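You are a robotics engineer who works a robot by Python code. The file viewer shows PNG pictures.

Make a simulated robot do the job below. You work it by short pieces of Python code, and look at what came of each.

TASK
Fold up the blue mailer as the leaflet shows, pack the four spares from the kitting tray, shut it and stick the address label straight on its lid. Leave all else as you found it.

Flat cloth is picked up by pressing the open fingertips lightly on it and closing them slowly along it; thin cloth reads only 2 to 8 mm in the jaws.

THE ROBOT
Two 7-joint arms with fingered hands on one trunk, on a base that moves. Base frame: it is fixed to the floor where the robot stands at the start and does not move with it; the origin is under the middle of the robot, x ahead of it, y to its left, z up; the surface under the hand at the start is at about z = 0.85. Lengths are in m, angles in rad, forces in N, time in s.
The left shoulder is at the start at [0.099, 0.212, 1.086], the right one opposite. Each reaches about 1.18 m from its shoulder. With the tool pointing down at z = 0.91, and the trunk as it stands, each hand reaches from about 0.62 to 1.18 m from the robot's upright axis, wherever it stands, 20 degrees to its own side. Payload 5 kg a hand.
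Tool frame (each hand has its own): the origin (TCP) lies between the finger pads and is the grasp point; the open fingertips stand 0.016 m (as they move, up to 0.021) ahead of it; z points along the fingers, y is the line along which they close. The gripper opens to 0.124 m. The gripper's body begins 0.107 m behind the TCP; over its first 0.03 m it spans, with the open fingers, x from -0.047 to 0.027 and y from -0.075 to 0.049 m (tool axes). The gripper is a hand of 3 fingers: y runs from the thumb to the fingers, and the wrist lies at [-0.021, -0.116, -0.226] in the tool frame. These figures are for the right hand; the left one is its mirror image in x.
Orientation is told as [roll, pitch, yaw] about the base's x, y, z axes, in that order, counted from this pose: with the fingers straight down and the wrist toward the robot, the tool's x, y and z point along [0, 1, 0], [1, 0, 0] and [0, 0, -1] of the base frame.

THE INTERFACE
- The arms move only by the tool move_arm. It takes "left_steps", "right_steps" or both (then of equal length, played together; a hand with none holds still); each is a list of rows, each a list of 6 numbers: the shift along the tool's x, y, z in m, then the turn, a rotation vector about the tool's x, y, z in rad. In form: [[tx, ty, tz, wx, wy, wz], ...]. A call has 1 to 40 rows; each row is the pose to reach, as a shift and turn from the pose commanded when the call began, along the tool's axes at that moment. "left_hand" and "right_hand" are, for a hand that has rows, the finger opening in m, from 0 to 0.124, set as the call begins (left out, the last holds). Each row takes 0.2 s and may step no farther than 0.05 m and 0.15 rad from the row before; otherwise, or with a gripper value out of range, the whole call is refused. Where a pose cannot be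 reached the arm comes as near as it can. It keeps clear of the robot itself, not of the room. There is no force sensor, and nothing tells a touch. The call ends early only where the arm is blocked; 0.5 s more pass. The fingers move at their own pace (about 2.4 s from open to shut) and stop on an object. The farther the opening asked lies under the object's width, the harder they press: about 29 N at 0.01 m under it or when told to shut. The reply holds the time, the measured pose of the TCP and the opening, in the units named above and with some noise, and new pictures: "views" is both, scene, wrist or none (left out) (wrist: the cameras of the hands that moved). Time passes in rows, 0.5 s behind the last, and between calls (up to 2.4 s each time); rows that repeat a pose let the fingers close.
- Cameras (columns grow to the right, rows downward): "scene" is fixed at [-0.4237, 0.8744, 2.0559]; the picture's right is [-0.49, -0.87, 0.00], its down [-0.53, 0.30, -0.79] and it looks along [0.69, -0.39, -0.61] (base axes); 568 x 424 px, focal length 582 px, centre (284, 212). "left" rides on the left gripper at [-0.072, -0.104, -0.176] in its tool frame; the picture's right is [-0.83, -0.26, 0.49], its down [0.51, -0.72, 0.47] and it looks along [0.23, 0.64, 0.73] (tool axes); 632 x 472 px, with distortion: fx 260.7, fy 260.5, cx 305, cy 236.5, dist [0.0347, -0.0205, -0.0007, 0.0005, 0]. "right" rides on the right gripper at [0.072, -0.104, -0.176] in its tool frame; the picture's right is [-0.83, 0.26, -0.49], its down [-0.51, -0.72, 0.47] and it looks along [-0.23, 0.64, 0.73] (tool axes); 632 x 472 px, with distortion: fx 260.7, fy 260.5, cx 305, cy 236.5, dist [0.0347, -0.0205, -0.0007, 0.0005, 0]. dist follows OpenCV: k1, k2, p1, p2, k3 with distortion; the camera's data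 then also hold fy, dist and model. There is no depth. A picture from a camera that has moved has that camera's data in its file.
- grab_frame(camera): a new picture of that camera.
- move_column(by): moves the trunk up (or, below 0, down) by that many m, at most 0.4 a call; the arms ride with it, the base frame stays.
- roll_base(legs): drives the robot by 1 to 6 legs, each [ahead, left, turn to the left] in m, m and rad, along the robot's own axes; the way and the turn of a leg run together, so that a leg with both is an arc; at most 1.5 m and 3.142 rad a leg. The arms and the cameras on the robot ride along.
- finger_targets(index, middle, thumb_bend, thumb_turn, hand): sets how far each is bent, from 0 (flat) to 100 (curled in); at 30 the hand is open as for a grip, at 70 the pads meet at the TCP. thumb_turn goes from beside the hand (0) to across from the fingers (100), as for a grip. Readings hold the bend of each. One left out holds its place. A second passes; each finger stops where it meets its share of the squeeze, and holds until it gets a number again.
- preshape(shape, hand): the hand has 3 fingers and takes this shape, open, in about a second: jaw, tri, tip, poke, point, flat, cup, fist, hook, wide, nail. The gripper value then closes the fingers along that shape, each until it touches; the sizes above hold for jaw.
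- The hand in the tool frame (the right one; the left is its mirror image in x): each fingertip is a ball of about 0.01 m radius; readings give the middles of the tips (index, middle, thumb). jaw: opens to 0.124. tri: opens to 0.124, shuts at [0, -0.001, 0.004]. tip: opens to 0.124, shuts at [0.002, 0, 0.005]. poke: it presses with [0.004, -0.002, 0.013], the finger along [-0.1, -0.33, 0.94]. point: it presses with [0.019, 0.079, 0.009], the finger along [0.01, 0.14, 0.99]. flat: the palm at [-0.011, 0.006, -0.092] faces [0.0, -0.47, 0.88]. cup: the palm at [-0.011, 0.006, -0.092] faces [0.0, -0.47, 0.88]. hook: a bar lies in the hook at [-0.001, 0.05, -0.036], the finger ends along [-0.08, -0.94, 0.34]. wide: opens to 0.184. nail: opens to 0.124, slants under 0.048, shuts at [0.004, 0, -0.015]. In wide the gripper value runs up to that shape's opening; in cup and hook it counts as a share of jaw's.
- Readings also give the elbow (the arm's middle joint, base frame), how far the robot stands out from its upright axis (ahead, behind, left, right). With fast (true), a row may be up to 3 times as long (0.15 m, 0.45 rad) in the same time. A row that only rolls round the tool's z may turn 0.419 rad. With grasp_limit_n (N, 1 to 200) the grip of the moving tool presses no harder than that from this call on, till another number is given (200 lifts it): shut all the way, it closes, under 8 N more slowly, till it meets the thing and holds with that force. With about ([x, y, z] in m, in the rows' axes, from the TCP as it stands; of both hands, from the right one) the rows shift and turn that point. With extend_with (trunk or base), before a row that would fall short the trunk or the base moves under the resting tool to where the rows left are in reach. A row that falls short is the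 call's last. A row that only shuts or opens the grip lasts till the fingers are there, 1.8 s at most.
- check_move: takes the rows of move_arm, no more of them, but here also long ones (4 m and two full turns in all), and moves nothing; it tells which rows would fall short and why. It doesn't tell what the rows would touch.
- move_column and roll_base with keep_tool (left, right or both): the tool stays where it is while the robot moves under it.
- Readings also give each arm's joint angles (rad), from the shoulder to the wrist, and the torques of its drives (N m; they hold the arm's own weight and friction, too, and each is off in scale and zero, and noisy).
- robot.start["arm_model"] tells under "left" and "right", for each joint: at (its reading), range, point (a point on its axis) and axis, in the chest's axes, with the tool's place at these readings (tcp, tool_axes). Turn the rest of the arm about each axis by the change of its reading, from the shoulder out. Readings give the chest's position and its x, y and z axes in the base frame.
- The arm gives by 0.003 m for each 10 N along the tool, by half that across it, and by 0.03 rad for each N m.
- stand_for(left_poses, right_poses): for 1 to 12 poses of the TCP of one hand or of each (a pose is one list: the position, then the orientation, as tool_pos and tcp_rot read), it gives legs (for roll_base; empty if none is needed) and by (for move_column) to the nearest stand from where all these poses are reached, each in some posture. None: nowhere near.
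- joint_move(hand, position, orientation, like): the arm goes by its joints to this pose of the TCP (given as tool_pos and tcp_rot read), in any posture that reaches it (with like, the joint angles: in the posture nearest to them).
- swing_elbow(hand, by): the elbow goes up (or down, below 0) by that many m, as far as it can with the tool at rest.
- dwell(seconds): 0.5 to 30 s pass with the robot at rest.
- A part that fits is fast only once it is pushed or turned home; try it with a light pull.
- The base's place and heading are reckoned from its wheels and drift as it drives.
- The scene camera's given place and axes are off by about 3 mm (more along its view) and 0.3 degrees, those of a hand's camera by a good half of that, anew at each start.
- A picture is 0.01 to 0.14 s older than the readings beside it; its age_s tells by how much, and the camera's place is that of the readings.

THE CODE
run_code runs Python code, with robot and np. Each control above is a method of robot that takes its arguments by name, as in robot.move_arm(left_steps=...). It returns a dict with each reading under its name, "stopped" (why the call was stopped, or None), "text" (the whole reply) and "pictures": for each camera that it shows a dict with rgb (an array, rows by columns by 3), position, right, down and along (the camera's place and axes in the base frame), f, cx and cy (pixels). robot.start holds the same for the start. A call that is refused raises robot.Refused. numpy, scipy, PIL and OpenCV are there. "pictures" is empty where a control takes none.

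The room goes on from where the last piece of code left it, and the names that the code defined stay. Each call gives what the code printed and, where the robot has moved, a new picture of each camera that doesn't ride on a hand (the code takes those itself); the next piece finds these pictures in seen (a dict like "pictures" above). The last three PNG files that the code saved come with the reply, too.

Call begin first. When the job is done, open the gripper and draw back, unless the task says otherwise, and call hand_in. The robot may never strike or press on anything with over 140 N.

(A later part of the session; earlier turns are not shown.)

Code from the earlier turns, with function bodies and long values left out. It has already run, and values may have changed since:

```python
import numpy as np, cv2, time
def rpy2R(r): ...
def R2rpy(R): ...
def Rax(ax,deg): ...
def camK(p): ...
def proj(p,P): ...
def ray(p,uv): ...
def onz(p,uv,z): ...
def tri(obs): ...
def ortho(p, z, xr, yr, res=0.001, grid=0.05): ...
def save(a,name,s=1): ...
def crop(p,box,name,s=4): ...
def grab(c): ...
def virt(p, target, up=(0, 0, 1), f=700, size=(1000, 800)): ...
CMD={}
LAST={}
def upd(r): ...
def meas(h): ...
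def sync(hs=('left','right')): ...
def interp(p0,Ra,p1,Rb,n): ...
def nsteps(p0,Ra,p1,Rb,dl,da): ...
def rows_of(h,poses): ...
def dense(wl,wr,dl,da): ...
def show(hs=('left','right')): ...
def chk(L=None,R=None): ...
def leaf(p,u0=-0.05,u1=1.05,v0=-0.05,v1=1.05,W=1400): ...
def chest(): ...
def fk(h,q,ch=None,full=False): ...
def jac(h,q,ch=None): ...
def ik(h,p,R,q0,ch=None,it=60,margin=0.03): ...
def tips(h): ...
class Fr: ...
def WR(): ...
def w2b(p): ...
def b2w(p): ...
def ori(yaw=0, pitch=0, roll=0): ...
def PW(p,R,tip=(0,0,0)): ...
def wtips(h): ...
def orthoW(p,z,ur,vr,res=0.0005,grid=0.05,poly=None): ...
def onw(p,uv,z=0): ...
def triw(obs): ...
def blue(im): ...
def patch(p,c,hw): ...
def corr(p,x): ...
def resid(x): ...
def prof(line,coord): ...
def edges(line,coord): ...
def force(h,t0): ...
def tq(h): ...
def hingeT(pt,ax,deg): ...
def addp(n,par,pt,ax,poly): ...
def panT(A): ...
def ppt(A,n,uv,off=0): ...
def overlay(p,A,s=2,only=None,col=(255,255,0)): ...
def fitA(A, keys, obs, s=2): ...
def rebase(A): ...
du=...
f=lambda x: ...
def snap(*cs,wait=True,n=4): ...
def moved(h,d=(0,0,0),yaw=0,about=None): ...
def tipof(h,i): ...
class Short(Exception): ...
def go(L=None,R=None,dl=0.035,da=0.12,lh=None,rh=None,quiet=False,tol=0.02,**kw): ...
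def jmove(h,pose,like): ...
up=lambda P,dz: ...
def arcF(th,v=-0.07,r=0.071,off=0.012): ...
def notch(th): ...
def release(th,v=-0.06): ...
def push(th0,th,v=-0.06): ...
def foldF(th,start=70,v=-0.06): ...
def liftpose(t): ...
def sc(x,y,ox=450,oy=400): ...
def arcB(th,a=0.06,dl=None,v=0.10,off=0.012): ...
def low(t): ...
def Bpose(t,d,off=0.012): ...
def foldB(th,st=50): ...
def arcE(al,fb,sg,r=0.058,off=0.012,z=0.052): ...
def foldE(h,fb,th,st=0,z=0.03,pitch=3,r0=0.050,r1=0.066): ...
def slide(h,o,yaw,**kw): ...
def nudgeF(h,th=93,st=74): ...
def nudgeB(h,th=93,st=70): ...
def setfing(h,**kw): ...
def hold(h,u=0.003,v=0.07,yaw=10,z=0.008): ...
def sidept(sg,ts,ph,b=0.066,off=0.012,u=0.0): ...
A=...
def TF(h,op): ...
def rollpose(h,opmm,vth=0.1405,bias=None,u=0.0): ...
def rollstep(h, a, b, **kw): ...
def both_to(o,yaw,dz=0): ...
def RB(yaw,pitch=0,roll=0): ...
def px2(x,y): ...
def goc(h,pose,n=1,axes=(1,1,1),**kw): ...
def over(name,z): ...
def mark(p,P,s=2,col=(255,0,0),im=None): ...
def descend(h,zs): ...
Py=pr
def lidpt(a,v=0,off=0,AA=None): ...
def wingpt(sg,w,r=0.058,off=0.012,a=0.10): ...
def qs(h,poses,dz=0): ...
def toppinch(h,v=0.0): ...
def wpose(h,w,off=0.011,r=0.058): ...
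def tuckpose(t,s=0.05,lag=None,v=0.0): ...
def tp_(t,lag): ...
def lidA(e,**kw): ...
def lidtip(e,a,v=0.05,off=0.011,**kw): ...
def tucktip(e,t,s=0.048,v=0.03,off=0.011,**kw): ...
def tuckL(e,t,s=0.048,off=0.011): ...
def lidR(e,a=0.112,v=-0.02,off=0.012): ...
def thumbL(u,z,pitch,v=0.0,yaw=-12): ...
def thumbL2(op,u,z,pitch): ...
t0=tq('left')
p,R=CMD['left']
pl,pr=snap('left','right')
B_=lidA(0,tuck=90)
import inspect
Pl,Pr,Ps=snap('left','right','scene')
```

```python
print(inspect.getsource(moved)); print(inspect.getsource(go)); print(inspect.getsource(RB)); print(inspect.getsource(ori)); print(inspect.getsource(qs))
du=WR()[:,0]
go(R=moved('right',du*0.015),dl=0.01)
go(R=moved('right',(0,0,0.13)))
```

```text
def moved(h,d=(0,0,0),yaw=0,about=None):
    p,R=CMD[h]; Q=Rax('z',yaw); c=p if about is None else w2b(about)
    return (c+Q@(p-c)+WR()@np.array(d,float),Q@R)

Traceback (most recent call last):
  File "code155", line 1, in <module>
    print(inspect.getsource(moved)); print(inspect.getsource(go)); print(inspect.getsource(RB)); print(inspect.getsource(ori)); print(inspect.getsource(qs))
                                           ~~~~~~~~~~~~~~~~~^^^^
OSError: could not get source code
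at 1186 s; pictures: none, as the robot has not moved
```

```python
go(R=moved('right',(0.015,0,0)),dl=0.01)
go(R=moved('right',(0,0,0.13)))
Pl,Pr,Ps=snap('left','right','scene')
save(overlay(Pr,lidA(0,tuck=90)),'r')
print(np.round(RB(0),3)); print(np.round(RB(30,60),3)); print(np.round(RB(0,0,20),3))
print(LAST.keys())
print(LAST['text'][:3000])
```

```text
right pos [0.8118 0.1206 0.9057] err [ 2.5  0.3 -1.6] rot err [ 0.1  0.1 -0.2] open 0.0829 q [2.058, 0.311, -1.316, 0.918, 1.958, -1.395, -0.867]
right pos [0.811  0.1191 1.0353] err [ 1.7 -1.2 -2. ] rot err [ 0.1 -0.  -0.2] open 0.0829 q [2.196, 0.284, -1.283, 0.866, 1.998, -1.515, -0.806]
[[ 0.  1.  0.]
 [ 1.  0.  0.]
 [ 0.  0. -1.]]
[[-0.5    0.433  0.75 ]
 [ 0.866  0.25   0.433]
 [ 0.     0.866 -0.5  ]]
[[ 0.     1.     0.   ]
 [ 0.94   0.     0.342]
 [ 0.342  0.    -0.94 ]]
dict_keys(['stopped', 't', 'left_tool_pos', 'left_tcp_rot', 'left_opening', 'left_shape', 'left_bend', 'left_fingertips', 'left_joint angles', 'left_joint torques', 'left_elbow', 'right_tool_pos', 'right_tcp_rot', 'right_opening', 'right_shape', 'right_bend', 'right_fingertips', 'right_joint angles', 'right_joint torques', 'right_elbow', 'trunk travel left (down, up)', 'robot x, y, heading', 'stands out', 'chest position', 'chest axes', 'arm_model', "right joints allow a turn about the tool's z of", "left joints allow a turn about the tool's z of", 'left hand out of reach, approached as far as the arm can'])
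Traceback (most recent call last):
  File "code156", line 7, in <module>
    print(LAST['text'][:3000])
          ~~~~^^^^^^^^
KeyError: 'text'
at 1189 s; pictures: scene, r.png
```

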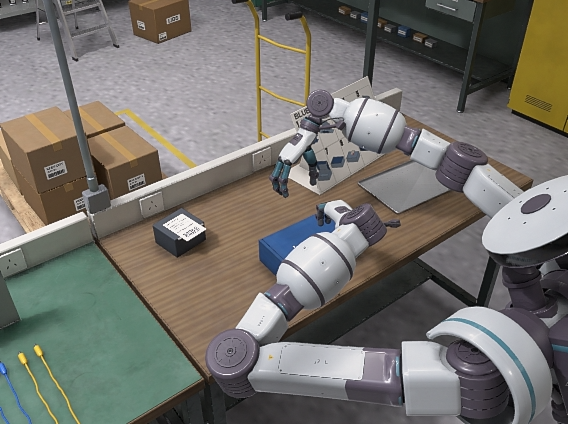

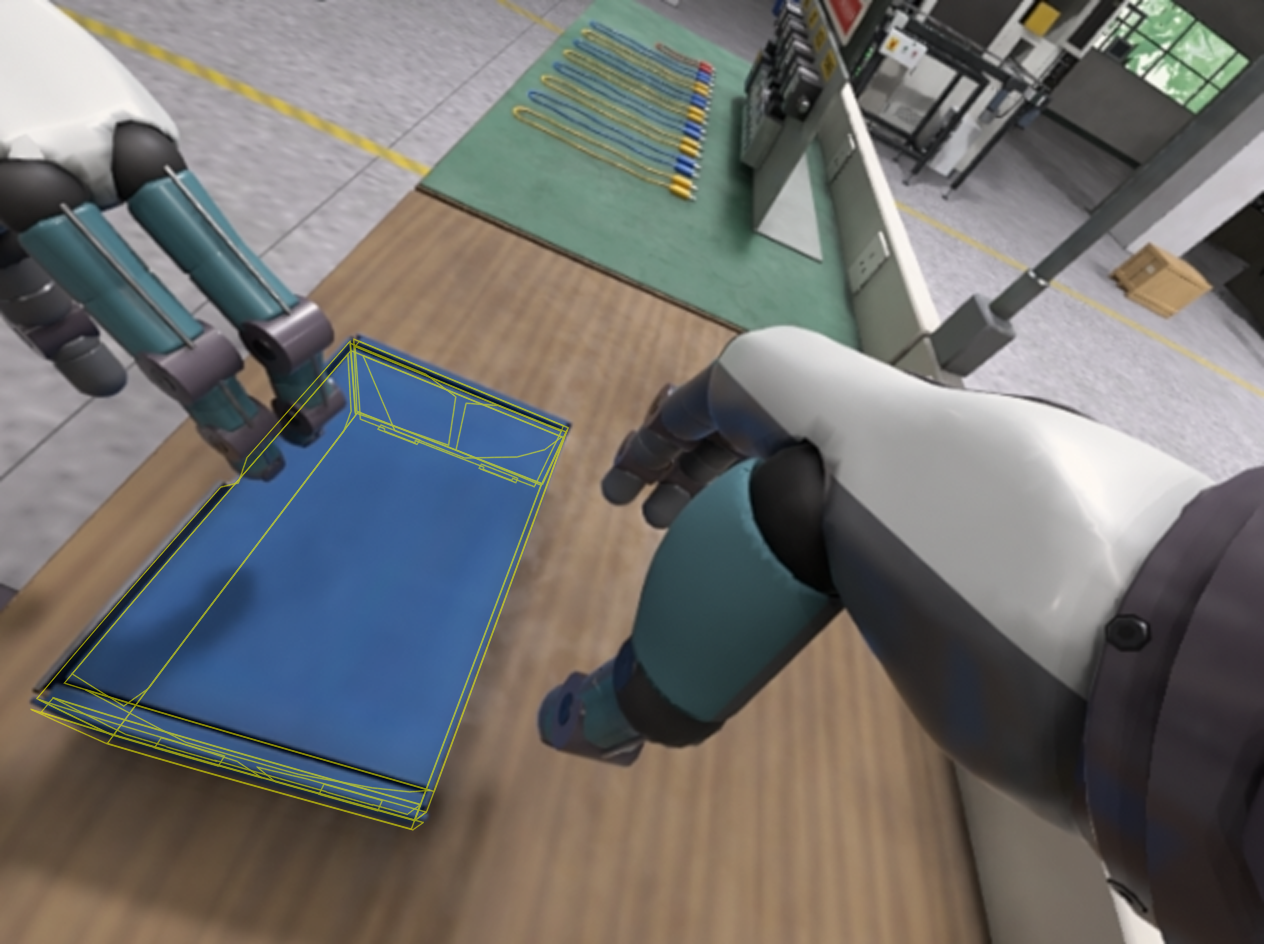

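```python
Rp=(np.array([0.72,-0.12,1.08]),RB(45,10))
L1=(np.array([0.62,0.20,1.06]),RB(0,15))
L2=(np.array([0.78,0.54,1.02]),RB(10,15))
qs('right',[Rp]); qs('left',[L1,L2])
```

```text
right [ 2.23  1.07 -1.32  1.87  1.56 -1.05  0.18] 0.0
left [ 2.    0.85 -1.07  2.22  0.87 -1.55  1.09] 0.0
left [ 1.91  1.05 -1.04  1.59  0.97 -1.1   0.58] 0.0
at 1189 s; pictures: none, as the robot has not moved
```

```python
go(R=Rp)
go(L=[L1,L2])
D1,Ps=snap('left','scene')
save(D1['rgb'],'l',2)
```

```text
right pos [ 0.7198 -0.1228  1.0774] err [-0.2 -2.8 -2.6] rot err [-0.  -0.2  0. ] open 0.083 q [2.215, 1.07, -1.288, 1.873, 1.552, -1.059, 0.18]
left pos [0.7795 0.5394 1.0182] err [-0.5 -0.6 -1.8] rot err [-0.1 -0.1 -0.4] open 0.0874 q [1.909, 1.047, -1.03, 1.592, 0.977, -1.096, 0.572]
at 1195 s; pictures: scene, l.png
```

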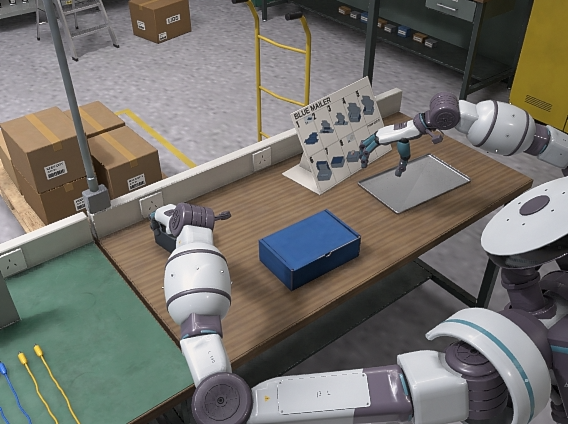

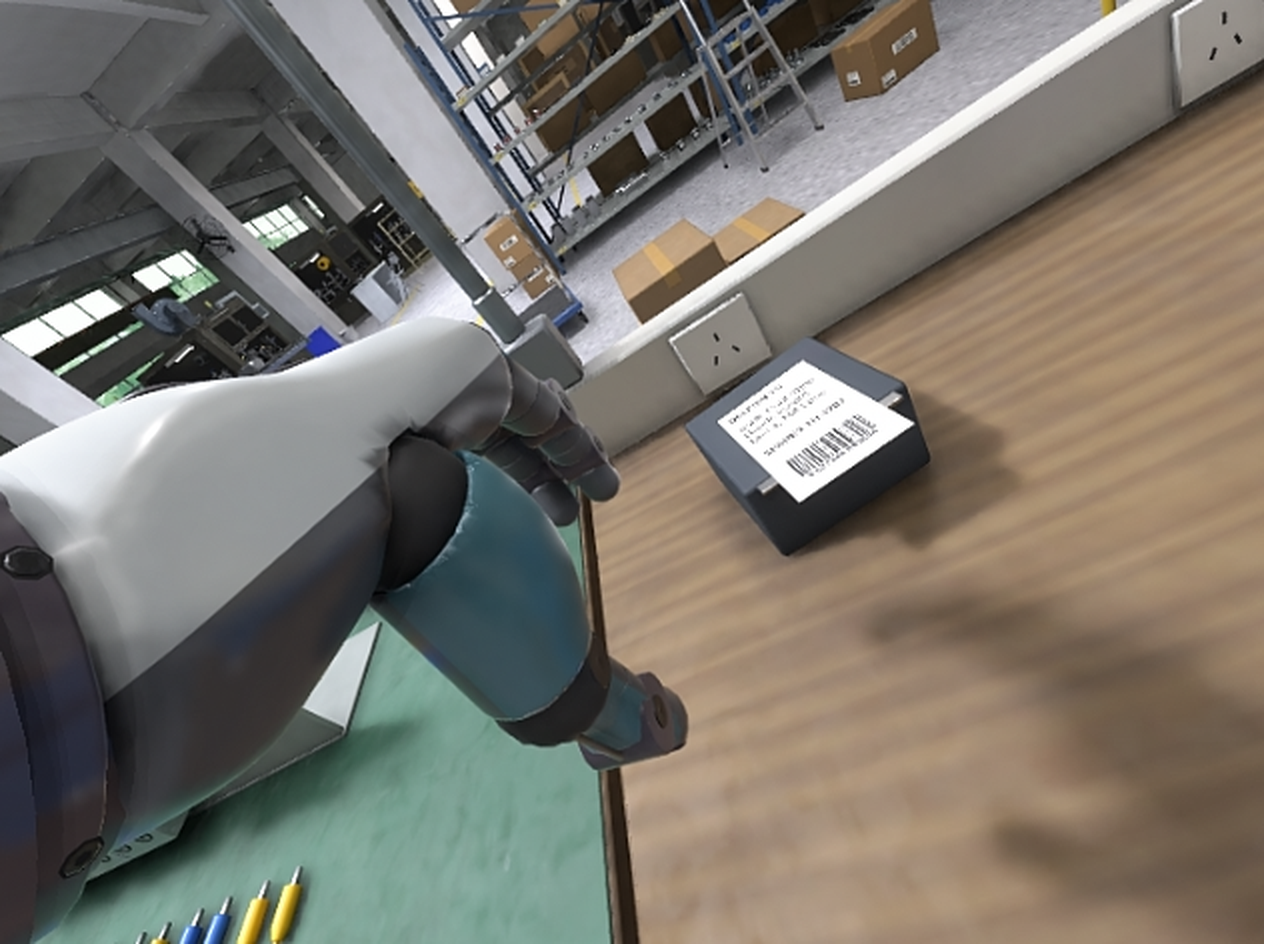

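```python
L3=(np.array([0.93,0.58,1.03]),RB(-10,-10))
L4=(np.array([0.80,0.58,0.97]),RB(-10,15))
qs('left',[L3,L4])
go(L=[(np.array([0.80,0.55,1.07]),RB(10,15)),L3])
D2=snap('left')
save(D2['rgb'],'l',2)
crop(D1,(330,150,480,290),'c1',7)
```

```text
left [ 2.3   0.34 -1.13  0.1   1.32 -1.34 -0.56] 0.0539
left [ 2.22  0.48 -1.01  0.06  1.66 -1.26 -0.88] 0.122
TEXT ['left hand out of reach, approached as far as the arm can: row 7 (row 7: the arm is stretched; short by 0.023 m and 0.087 rad)']
STOPPED None
left pos [0.9089 0.573  1.0345] err [-21.1  -7.    4.5] rot err [-0.1 -4.3  3.2] open 0.0874 q [2.279, 0.393, -1.035, 0.216, 1.255, -1.295, -0.464]
Traceback (most recent call last):
  File "code159", line 4, in <module>
    go(L=[(np.array([0.80,0.55,1.07]),RB(10,15)),L3])
    ~~^^^^^^^^^^^^^^^^^^^^^^^^^^^^^^^^^^^^^^^^^^^^^^^
Short
at 1197 s; pictures: scene
```

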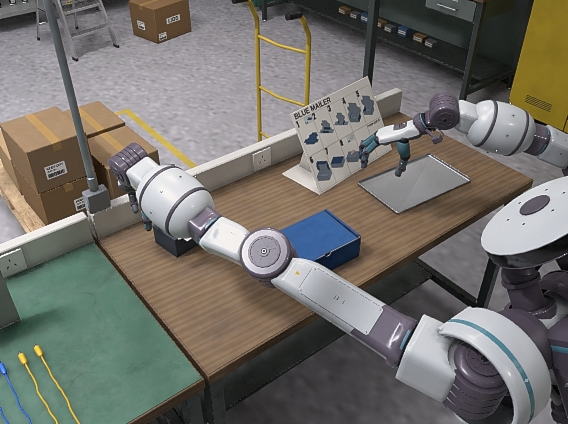

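```python
sync()
D2=snap('left')
save(D2['rgb'],'l',2)
crop(D1,(330,150,480,290),'c1',7)
show()
```

```text
left pos [0.9092 0.5727 1.0347] err [ 0.3 -0.3  0.2] rot err [ 0.1 -0.  -0. ] open 0.0874 q [2.279, 0.393, -1.037, 0.218, 1.253, -1.293, -0.464]
right pos [ 0.7208 -0.1219  1.0791] err [ 0.  -0.4  0. ] rot err [0. 0. 0.] open 0.083 q [2.244, 1.075, -1.332, 1.873, 1.56, -1.04, 0.18]
at 1198 s; pictures: scene, l.png, c1.png
```

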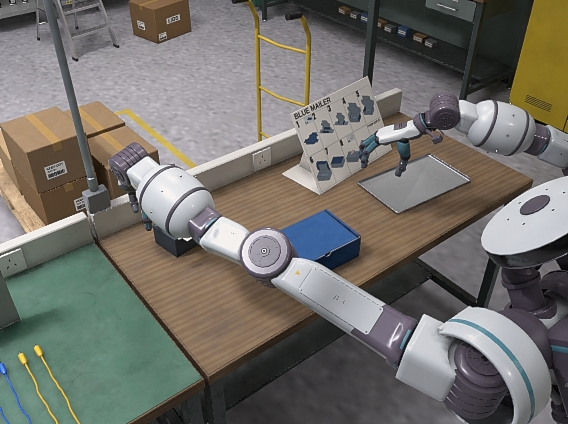

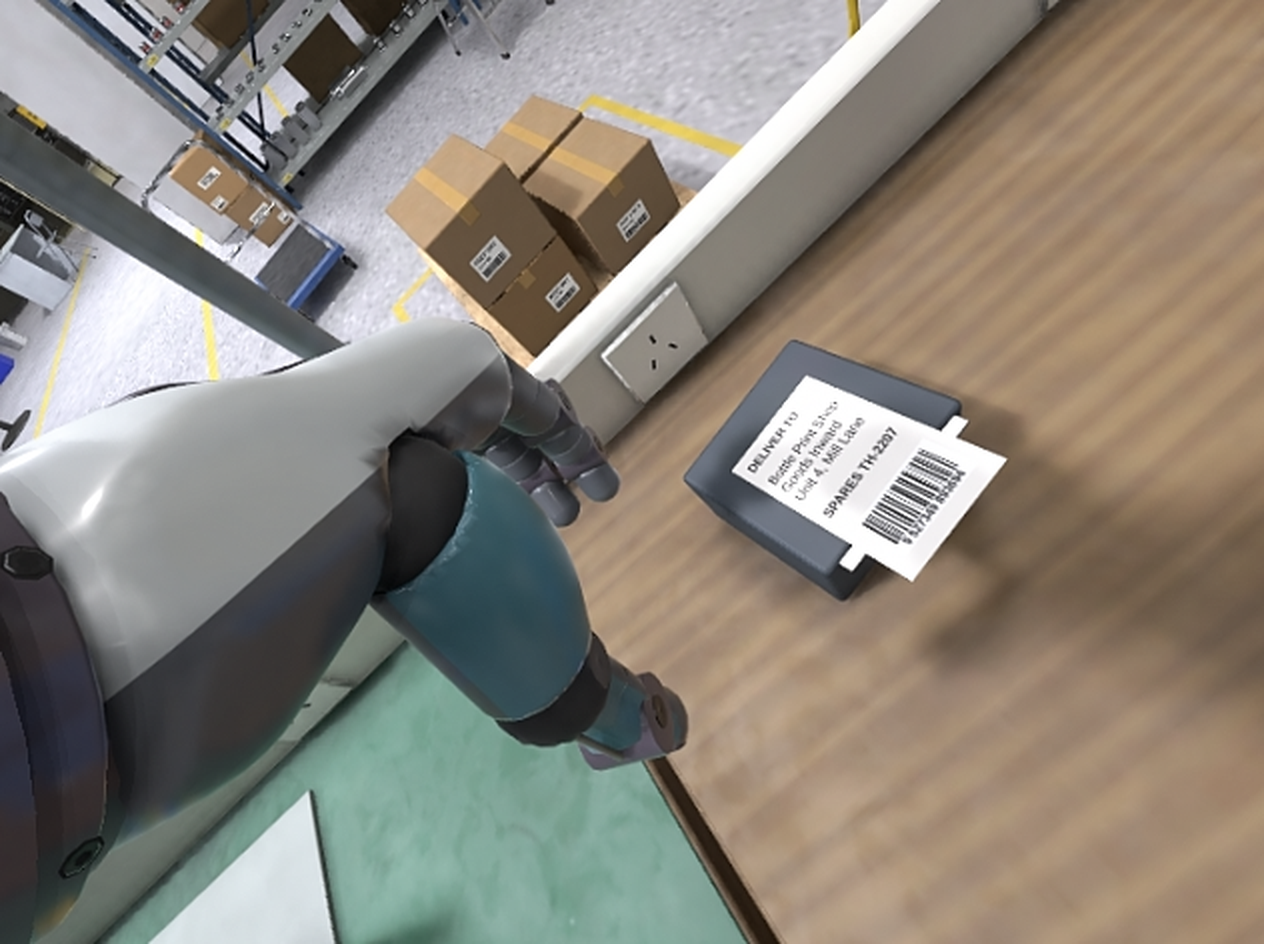

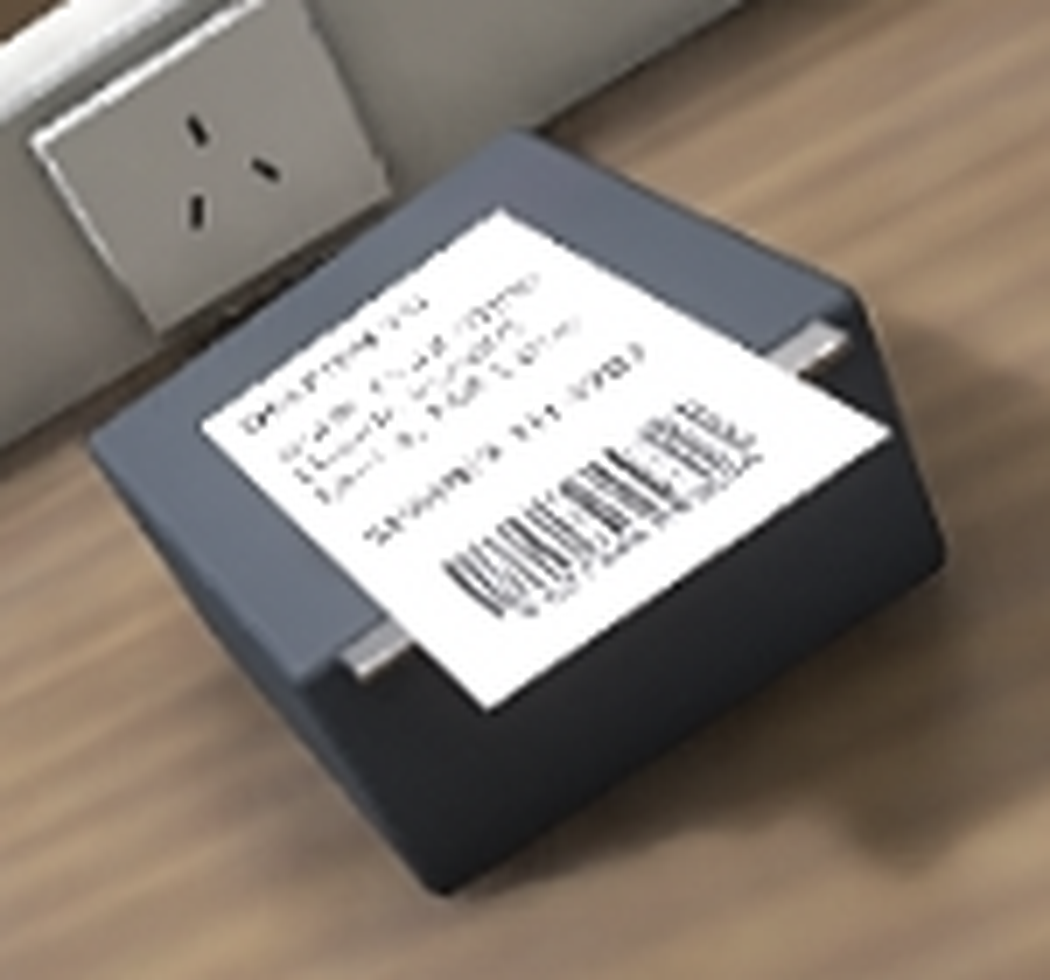

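```python
go(L=(np.array([0.80,0.55,1.05]),RB(10,15)))
def c1(x,y): return (330+x/7-0.5,150+y/7-0.5)
pts={'FL':(c1(488,712),px2(913,581)),'FR':(c1(893,432),px2(1007,459)),'BR':(c1(503,208),px2(806,376)),'BL':(c1(200,427),px2(731,471)),
'dFLtop':(c1(298,690),px2(829,573)),'dFRtop':(c1(858,292),px2(961,403)),'dBLtop':(c1(88,438),px2(684,480)),'dBRtop':(c1(522,128),px2(794,339)),'dFLbot':(c1(440,898),px2(843,601)),'barL':(c1(362,680),px2(853,570)),'barR':(c1(850,340),px2(967,421))}
LP={}
for k,(a,b) in pts.items():
    r=tri([(D1,a),(D2,b)])
    print(k,r)
    LP[k]=r
```

```text
left pos [0.8008 0.5498 1.049 ] err [ 0.8 -0.2 -1. ] rot err [0.1 0.1 0.1] open 0.0874 q [1.984, 1.0, -1.044, 1.499, 1.005, -1.124, 0.517]
FL (array([0.8706, 0.4686, 0.9228]), [0.0008, 0.0008])
FR (array([0.8948, 0.396 , 0.9231]), [0.0001, 0.0001])
BR (array([1.0029, 0.4316, 0.9239]), [0.0006, 0.0006])
BL (array([0.9788, 0.5047, 0.9242]), [0.0003, 0.0003])
dFLtop (array([0.8957, 0.4981, 0.9202]), [0.0015, 0.0015])
dFRtop (array([0.9323, 0.3875, 0.9215]), [0.0002, 0.0002])
dBLtop (array([0.9943, 0.5314, 0.924 ]), [0.0004, 0.0004])
dBRtop (array([1.0331, 0.4197, 0.9212]), [0.0, 0.0])
dFLbot (array([0.8961, 0.4987, 0.8501]), [0.0004, 0.0004])
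barL (array([0.8904, 0.487 , 0.9213]), [0.0008, 0.0008])
barR (array([0.9226, 0.3926, 0.9205]), [0.0, 0.0])
at 1200 s; pictures: scene
```

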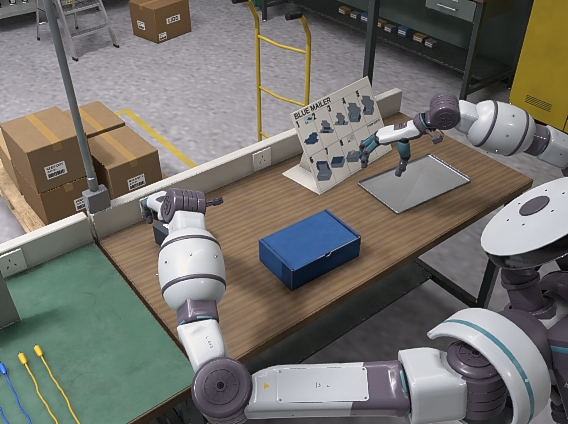

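```python
save(Py['rgb'],'py',2)
Pr=snap('right')
save(Pr['rgb'],'r',2)
print(Py['position'],Py['along'])
```

```text
[ 0.7934 -0.4469  1.0695] [ 0.6571 -0.1815 -0.7316]
at 1201 s; pictures: scene, py.png, r.png
```

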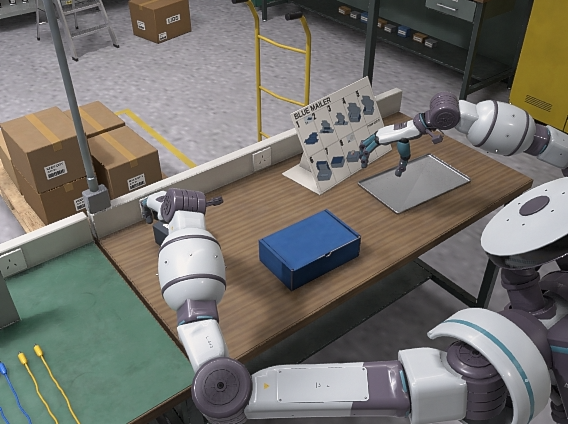

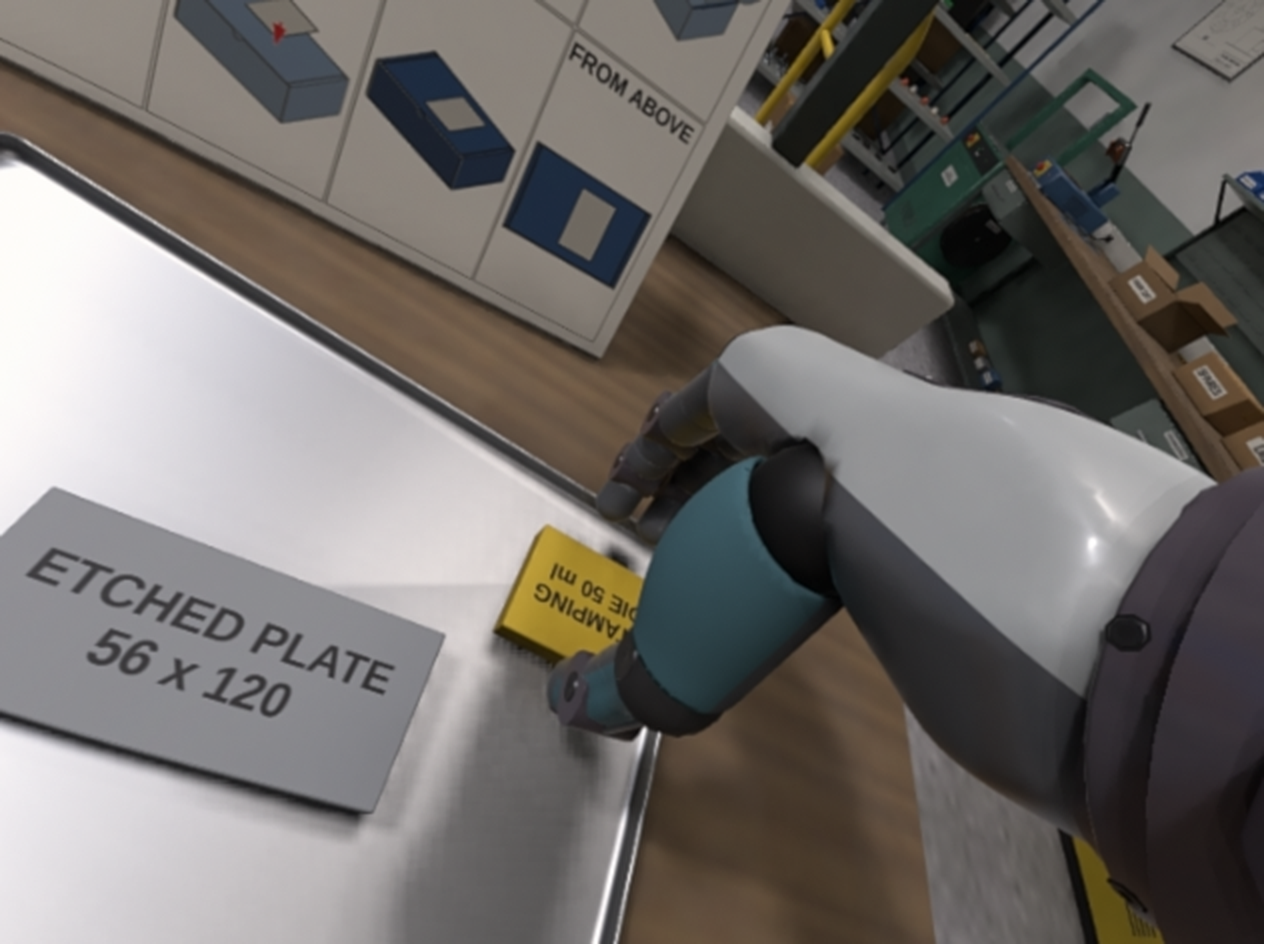

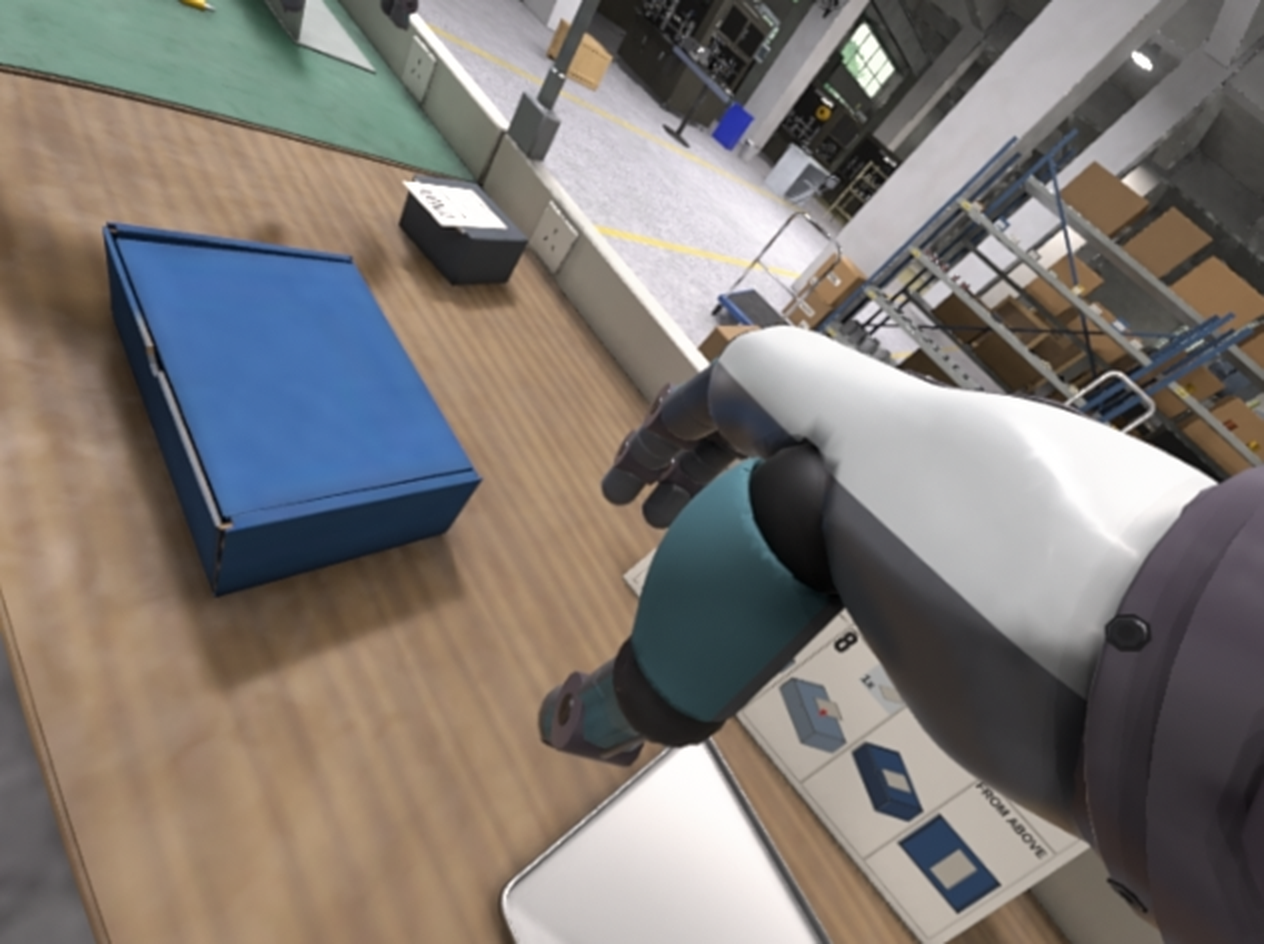

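```python
import cv2
V=virt(Py,Py['position']+0.3*(np.array(Py['along'])+(-10/260)*np.array(Py['right'])+(-130/260)*np.array(Py['down'])),f=2200,size=(1000,800))
print(type(V), V.keys() if isinstance(V,dict) else V.shape)
save(V['rgb'] if isinstance(V,dict) else V,'v')
```

```text
<class 'dict'> dict_keys(['rgb', 'position', 'right', 'down', 'along', 'f', 'cx', 'cy'])
at 1201 s; pictures: v.png
```

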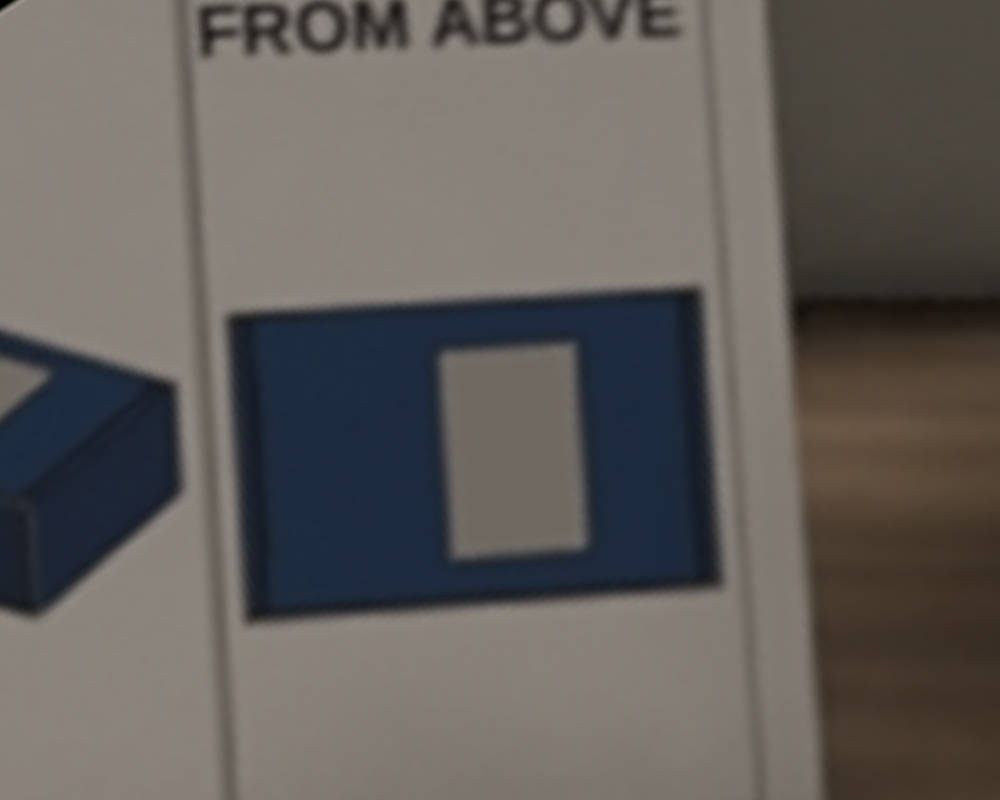

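```python
src=np.float32([[228,315],[701,288],[721,585],[247,622]])
hw=0.133; hd=0.083
dst=np.float32([[hd,hw],[hd,-hw],[-hd,-hw],[-hd,hw]])
Hm=cv2.getPerspectiveTransform(src,dst)
lab=np.float32([[[437,350],[579,341],[591,550],[449,562]]])
print(cv2.perspectiveTransform(lab,Hm), cv2.perspectiveTransform(lab,Hm)[0].mean(0))
print(A)
for pit in [50,60,70,80,90]:
    R=RB(18.3,pit)
    print(pit); qs('left',[(np.array([0.80,0.405,0.93]),R),(np.array([0.89,0.435,0.9235]),R),(np.array([0.85,0.42,1.0]),R),(w2b([-0.05,-0.02,0.11]),RB(6.3,pit))])
print(LAST['left_fingertips'], LAST['left_bend'])
```

```text
[[[ 0.0573  0.0193]
  [ 0.0575 -0.061 ]
  [-0.0582 -0.06  ]
  [-0.0589  0.0202]]] [-0.0006 -0.0204]
{'F': 89, 'du': 0, 'dv': 0, 'B': 89.5, 'lid': 62, 'yaw': 0, 'wL': 89, 'eBL': 89, 'eFL': 87.8993, 'eBR': 90, 'eFR': 90, 'sL': 90, 'tL': 90, 'iL': 90, 'sR': 90, 'tR': 90, 'iR': 90, 'wR': 88, 'tuck': 66}
50
left [ 1.54  0.93 -1.06  1.89 -0.23 -1.05  1.42] 0.0
left [ 1.62  0.81 -1.06  1.61 -0.23 -0.89  1.41] 0.0001
left [ 1.68  0.88 -1.05  1.78 -0.09 -1.01  1.32] 0.0002
left [ 1.55  0.67 -1.2   2.33 -0.31 -1.52  1.28] 0.0
60
left [ 1.44  0.91 -1.01  1.88 -0.52 -1.02  1.56] 0.0
left [ 1.52  0.79 -1.02  1.6  -0.54 -0.85  1.59] 0.0002
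left [ 1.58  0.87 -1.    1.78 -0.38 -0.96  1.46] 0.0002
left [ 1.43  0.66 -1.18  2.31 -0.59 -1.41  1.3 ] 0.0
70
left [ 1.34  0.87 -0.96  1.83 -0.82 -0.99  1.7 ] 0.0
left [ 1.44  0.75 -0.96  1.55 -0.87 -0.84  1.79] 0.0002
left [ 1.48  0.83 -0.95  1.75 -0.69 -0.92  1.62] 0.0002
left [ 1.3   0.65 -1.14  2.27 -0.86 -1.29  1.36] 0.0
80
left [ 1.27  0.81 -0.91  1.76 -1.13 -0.99  1.87] 0.0001
left [ 1.39  0.7  -0.93  1.46 -1.21 -0.87  2.01] 0.0002
left [ 1.39  0.78 -0.89  1.68 -1.02 -0.9   1.8 ] 0.0002
left [ 1.19  0.62 -1.09  2.2  -1.14 -1.18  1.47] 0.0
90
left [ 1.22  0.75 -0.87  1.65 -1.42 -1.02  2.06] 0.0002
left [ 1.36  0.64 -0.91  1.35 -1.51 -0.95  2.23] 0.0002
left [ 1.34  0.72 -0.84  1.59 -1.35 -0.91  2.01] 0.0002
left [ 1.1   0.58 -1.03  2.11 -1.43 -1.1   1.63] 0.0
[[-0.008, 0.0529, 0.0041], [0.0165, 0.0518, 0.0048], [0.0, -0.0537, 0.0039]] [42.0, 42.0, 42.0, 99.0]
at 1201 s; pictures: none, as the robot has not moved
```

```python
am=robot.start['arm_model']['left']
print(am.keys() if isinstance(am,dict) else type(am))
try:
    for j in am['joints']: print(j)
except Exception as e: print(am)
def RF(yaw,down=0,roll=180):
    # z_tool 'down' degrees under horizontal, rolled about z_tool
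    return RB(yaw,90-down)@Rax('z',roll)
P0=np.array([0.74,0.42,1.10])
for sgn in (1,-1):
    print(sgn)
    qs('left',[(P0,RF(18.3,45,sgn*r)) for r in (0,45,90,135,180)]+[(P0,RF(18.3,0)),(np.array([0.80,0.405,0.9235]),RF(18.3,0)),(np.array([0.892,0.435,0.9235]),RF(18.3,0)),(np.array([0.85,0.42,1.0]),RF(18.3,10)),(w2b([-0.04,-0.02,0.16]),RF(6.3,20)),(w2b([-0.04,-0.02,0.115]),RF(6.3,20)),(w2b([-0.09,-0.02,0.115]),RF(6.3,20))])
```

```text
dict_keys(['at', 'range', 'point', 'axis', 'slides', 'tcp', 'tool_axes'])
{'at': [0.636, 1.29224, 0.70337, 1.95704, 1.38003, -1.69349, 0.20036], 'range': [[-1.15192, 2.96706], [-0.40143, 2.56563], [-2.56563, 2.56563], [0.03491, 2.51327], [-2.86234, 2.86234], [-2.00713, 2.00713], [-3.00197, 3.00197]], 'point': [[0.02, 0.1279, 0.0], [0.02, 0.2117, 0.0], [0.0434, 0.3497, -0.0318], [0.1069, 0.6781, -0.0716], [0.1389, 0.6846, 0.0705], [0.1884, 0.6253, 0.3607], [0.241, 0.6253, 0.3447]], 'axis': [[0.0, -1.0, 0.0], [0.8044, 0.0, 0.5941], [-0.1634, -0.9614, 0.2213], [0.9559, -0.2098, -0.2057], [-0.1646, 0.1974, -0.9664], [-0.0576, -0.98, -0.1904], [-0.9571, 0.0, 0.2897]], 'slides': [False, False, False, False, False, False, False], 'tcp': [0.4149, 0.6039, 0.2469], 'tool_axes': [[0.0, 1.0, 0.0], [0.8074, 0.0001, 0.5901], [0.5901, 0.0, -0.8074]]}
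1
left [ 1.83  1.06 -1.03  2.06  0.24 -1.21  1.2 ] 0.0
left [ 2.04  1.18 -1.21  1.95  0.82 -0.71  0.26] 0.0
left [ 2.23  1.11 -1.32  1.74  1.63 -0.89 -1.01] 0.0
left [ 2.33  0.94 -1.37  1.54  1.76 -1.39 -1.71] 0.0
left [ 2.43  0.79 -1.51  1.47  1.62 -1.75 -2.27] 0.0
left [ 2.35  1.01 -1.58  2.    0.85 -1.32 -1.88] 0.0
left [ 2.12  0.9  -1.69  1.85  0.58 -1.15 -1.72] 0.0
left [ 2.13  0.78 -1.68  1.55  0.65 -1.   -1.84] 0.0002
left [ 2.26  0.82 -1.64  1.63  0.97 -1.19 -2.  ] 0.0
left [ 2.33  0.6  -1.58  2.11  1.15 -1.53 -1.64] 0.0
left [ 2.28  0.6  -1.62  2.12  1.07 -1.5  -1.61] 0.0
left [ 2.28  0.61 -1.62  2.24  1.08 -1.55 -1.51] 0.0
-1
left [ 1.83  1.06 -1.03  2.06  0.24 -1.21  1.2 ] 0.0
left [ 1.78  0.82 -0.92  2.    0.08 -1.81  1.73] 0.0
left [ 2.42  0.78 -1.64  1.79  0.82 -1.98  2.81] 0.0
left [ 2.22  0.75 -1.23  1.47  1.03 -1.98  2.97] 0.1003
left [ 2.83  0.5  -2.54  0.91  2.55 -1.53  2.97] 0.1796
left [ 2.94  0.99 -2.54  1.67  2.35 -0.25  2.97] 0.2089
left [ 2.94  1.04 -2.54  1.71  2.27 -0.42  2.97] 0.2423
left [ 2.94  0.94 -2.54  1.59  2.32 -0.45  2.97] 0.2554
left [ 2.94  0.85 -2.54  1.51  2.41 -0.56  2.97] 0.2071
left [ 2.94  0.56 -2.54  1.96  2.83 -0.16  2.97] 0.2259
left [ 2.94  0.55 -2.54  1.97  2.83 -0.19  2.97] 0.2274
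left [ 2.94  0.58 -2.54  2.08  2.83 -0.09  2.97] 0.2392
at 1201 s; pictures: none, as the robot has not moved
```

```python
LF=(LP['FL'][0]+LP['FR'][0])/2; LB=(LP['BL'][0]+LP['BR'][0])/2
ld=(LB-LF); ld[2]=0; ld/=np.linalg.norm(ld); lyaw=np.degrees(np.arctan2(ld[1],ld[0])); print(LF,lyaw)
P0=np.array([0.74,0.42,1.10])
go(L=[(P0,RF(lyaw,45,0))],lh=0.04)
go(L=[(P0,RF(lyaw,40,45)),(P0,RF(lyaw,35,90))])
go(L=[(P0,RF(lyaw,25,135)),(P0,RF(lyaw,15,180))])
go(L=(LF-0.09*ld+[0,0,0.04],RF(lyaw,5)))
Pl,Pr=snap('left','right')
save(Pl['rgb'],'l',2); save(Pr['rgb'],'r',2)
print(LAST['left_fingertips'],LAST['left_elbow'])
```

```text
[0.8827 0.4323 0.9229] 18.314193912003788
left pos [0.7417 0.4194 1.1016] err [ 1.7 -0.6  1.6] rot err [ 0.2  0.2 -0.3] open 0.0408 q [1.833, 1.058, -1.028, 2.059, 0.243, -1.21, 1.194]
left pos [0.7404 0.42   1.0997] err [ 0.4  0.  -0.3] rot err [-0.1  0.   0. ] open 0.0409 q [2.224, 1.164, -1.375, 1.831, 1.484, -0.717, -0.984]
left pos [0.7405 0.4199 1.1002] err [ 0.5 -0.1  0.2] rot err [ 0.2 -0.1 -0.1] open 0.0409 q [2.393, 0.956, -1.543, 1.862, 1.162, -1.433, -2.035]
left pos [0.7973 0.4042 0.965 ] err [0.1 0.2 2.1] rot err [0.1 0.1 0.3] open 0.041 q [2.162, 0.894, -1.613, 1.831, 0.754, -1.222, -1.841]
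[[-0.008, 0.0306, 0.005], [0.0159, 0.0291, 0.0052], [0.0, -0.0297, 0.0034]] [0.272, 0.61, 1.1174]
at 1212 s; pictures: scene, l.png, r.png
```

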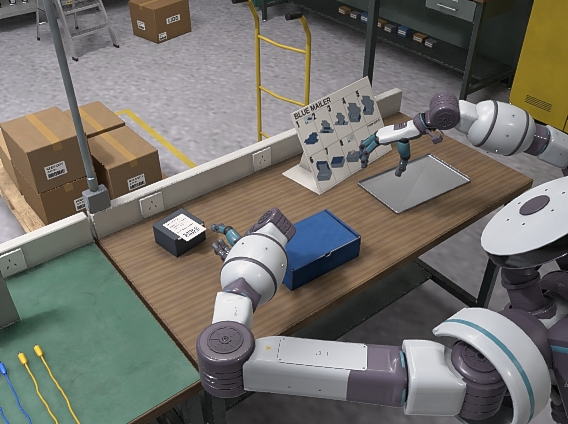

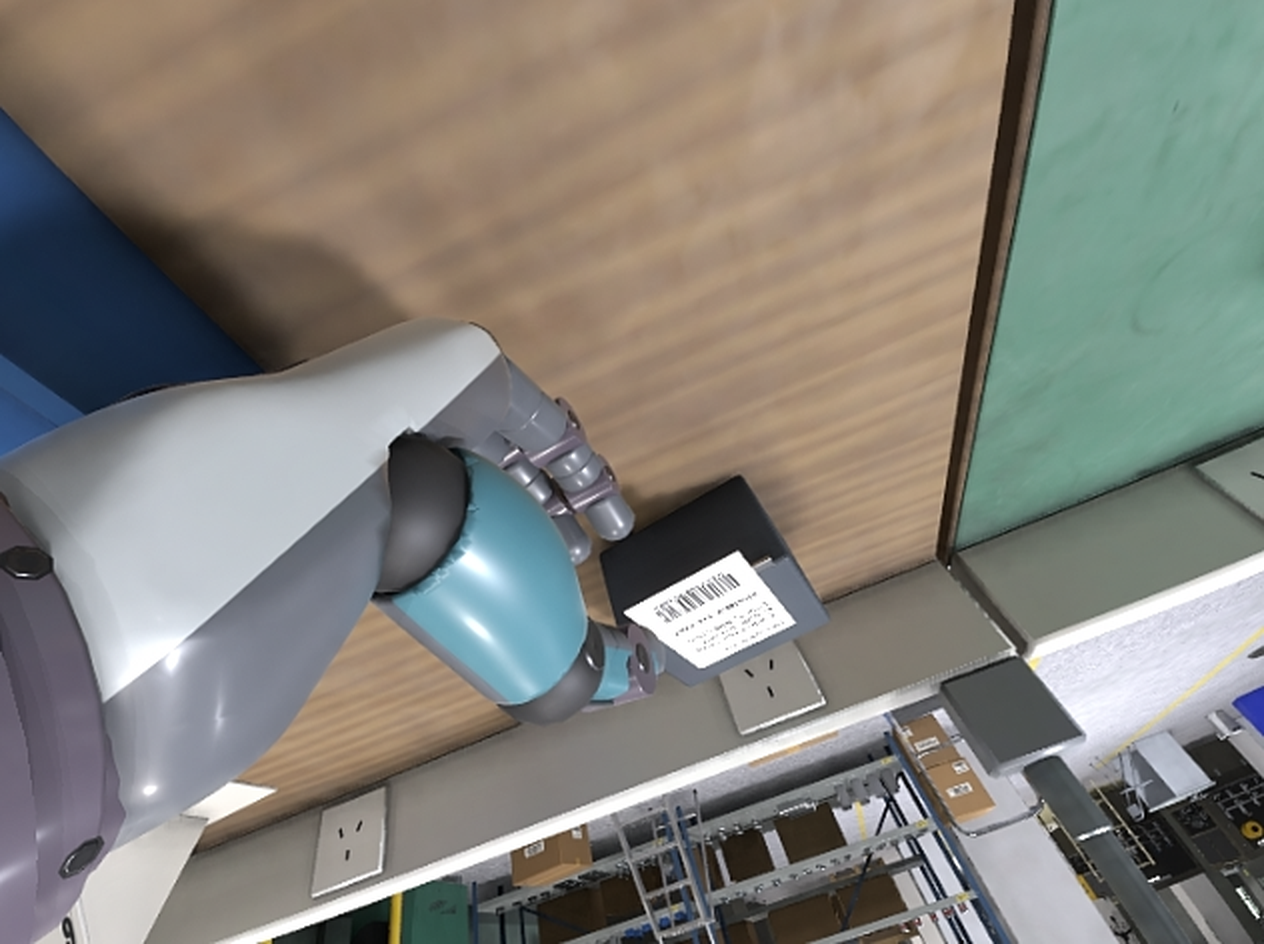

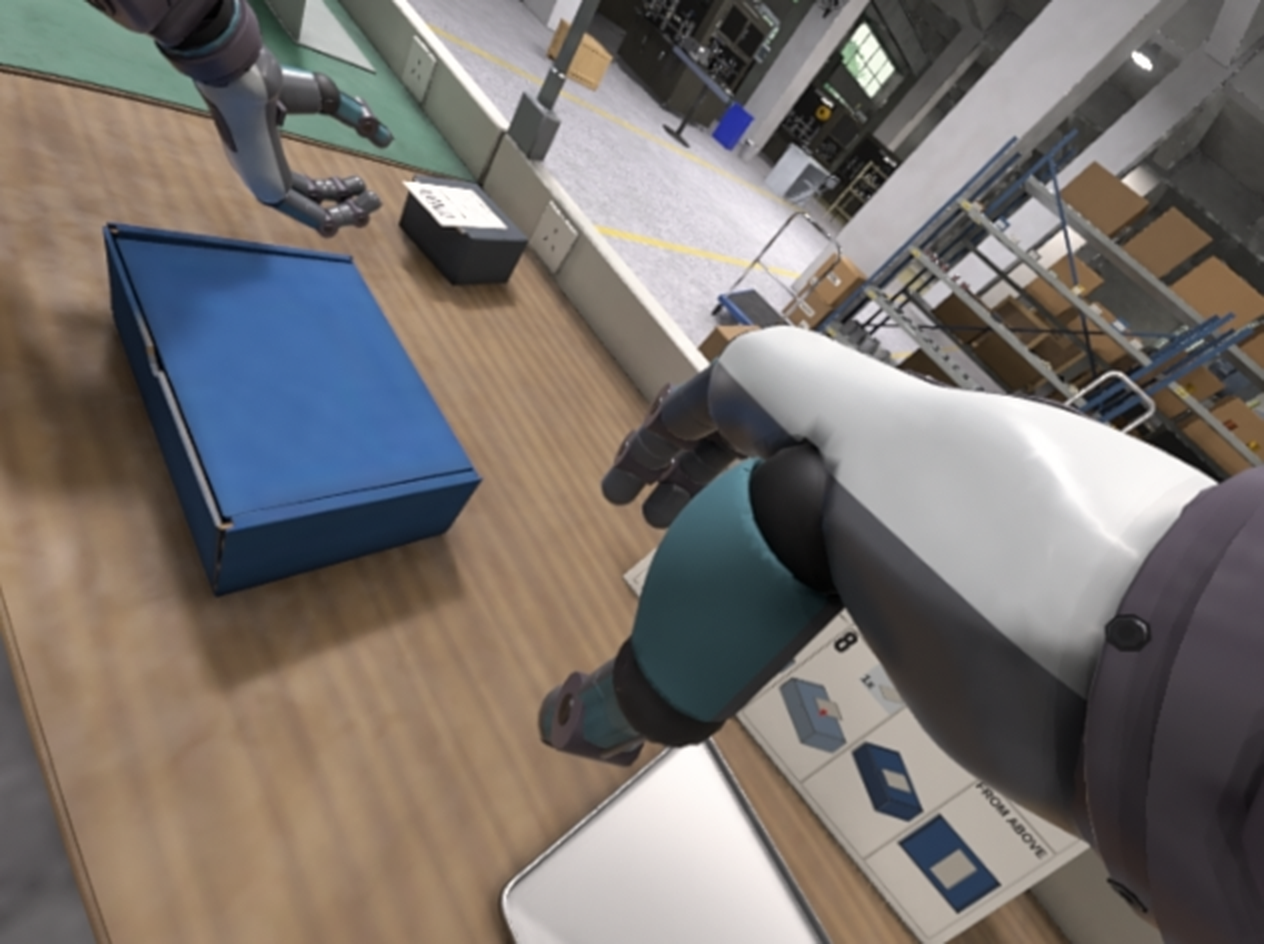

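```python
for c in [(np.array([0.92,0.15,0.97]),RB(70,30)),(np.array([0.95,0.18,0.96]),RB(65,35)),(np.array([0.93,0.12,0.96]),RB(60,35))]:
    qs('right',[(np.array([0.80,0.0,1.08]),RB(55,20)),c])
    print('cam',c[0]+c[1]@np.array([0.072,-0.104,-0.176]),'wrist',c[0]+c[1]@np.array([-0.021,-0.116,-0.226]))
go(L=(LF-0.05*ld+[0,0,0.012],RF(lyaw,5)),lh=0.026)
goc('left',(LF-0.03*ld+[0,0,0.001],RF(lyaw,5)))
Pl=snap('left')
save(mark(Pl,[LP[k][0] for k in LP]),'l')
print(LAST['left_fingertips'])
```

```text
right [ 2.17  0.84 -1.3   1.65  1.61 -0.84 -0.03] 0.0
right [ 1.94  0.41 -1.13  1.05  1.94 -0.79 -0.79] 0.0
cam [0.7914 0.0073 1.0704] wrist [ 0.8667 -0.0578  1.1077]
right [ 2.17  0.84 -1.3   1.65  1.61 -0.84 -0.03] 0.0
right [ 1.91  0.35 -1.1   0.98  1.92 -0.67 -0.81] 0.0
cam [0.8061 0.0417 1.0445] wrist [ 0.8741 -0.0325  1.0786]
right [ 2.17  0.84 -1.3   1.65  1.61 -0.84 -0.03] 0.0
right [ 1.89  0.52 -1.16  1.2   1.82 -0.56 -0.6 ] 0.0
cam [ 0.7746 -0.0052  1.0445] wrist [ 0.8359 -0.0851  1.0786]
left pos [0.8366 0.4164 0.9356] err [ 1.4 -0.2  0.7] rot err [0.1 0.1 0.2] open 0.029 q [2.122, 0.85, -1.616, 1.709, 0.738, -1.145, -1.874]
left at [0.8533 0.4222 0.9245] off [-0.9 -0.7  0.6] q [2.107, 0.826, -1.614, 1.649, 0.735, -1.114, -1.895]
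[[-0.0088, 0.0232, 0.0045], [0.0163, 0.0216, 0.0046], [0.0005, -0.0242, 0.004]]
at 1216 s; pictures: scene, l.png
```

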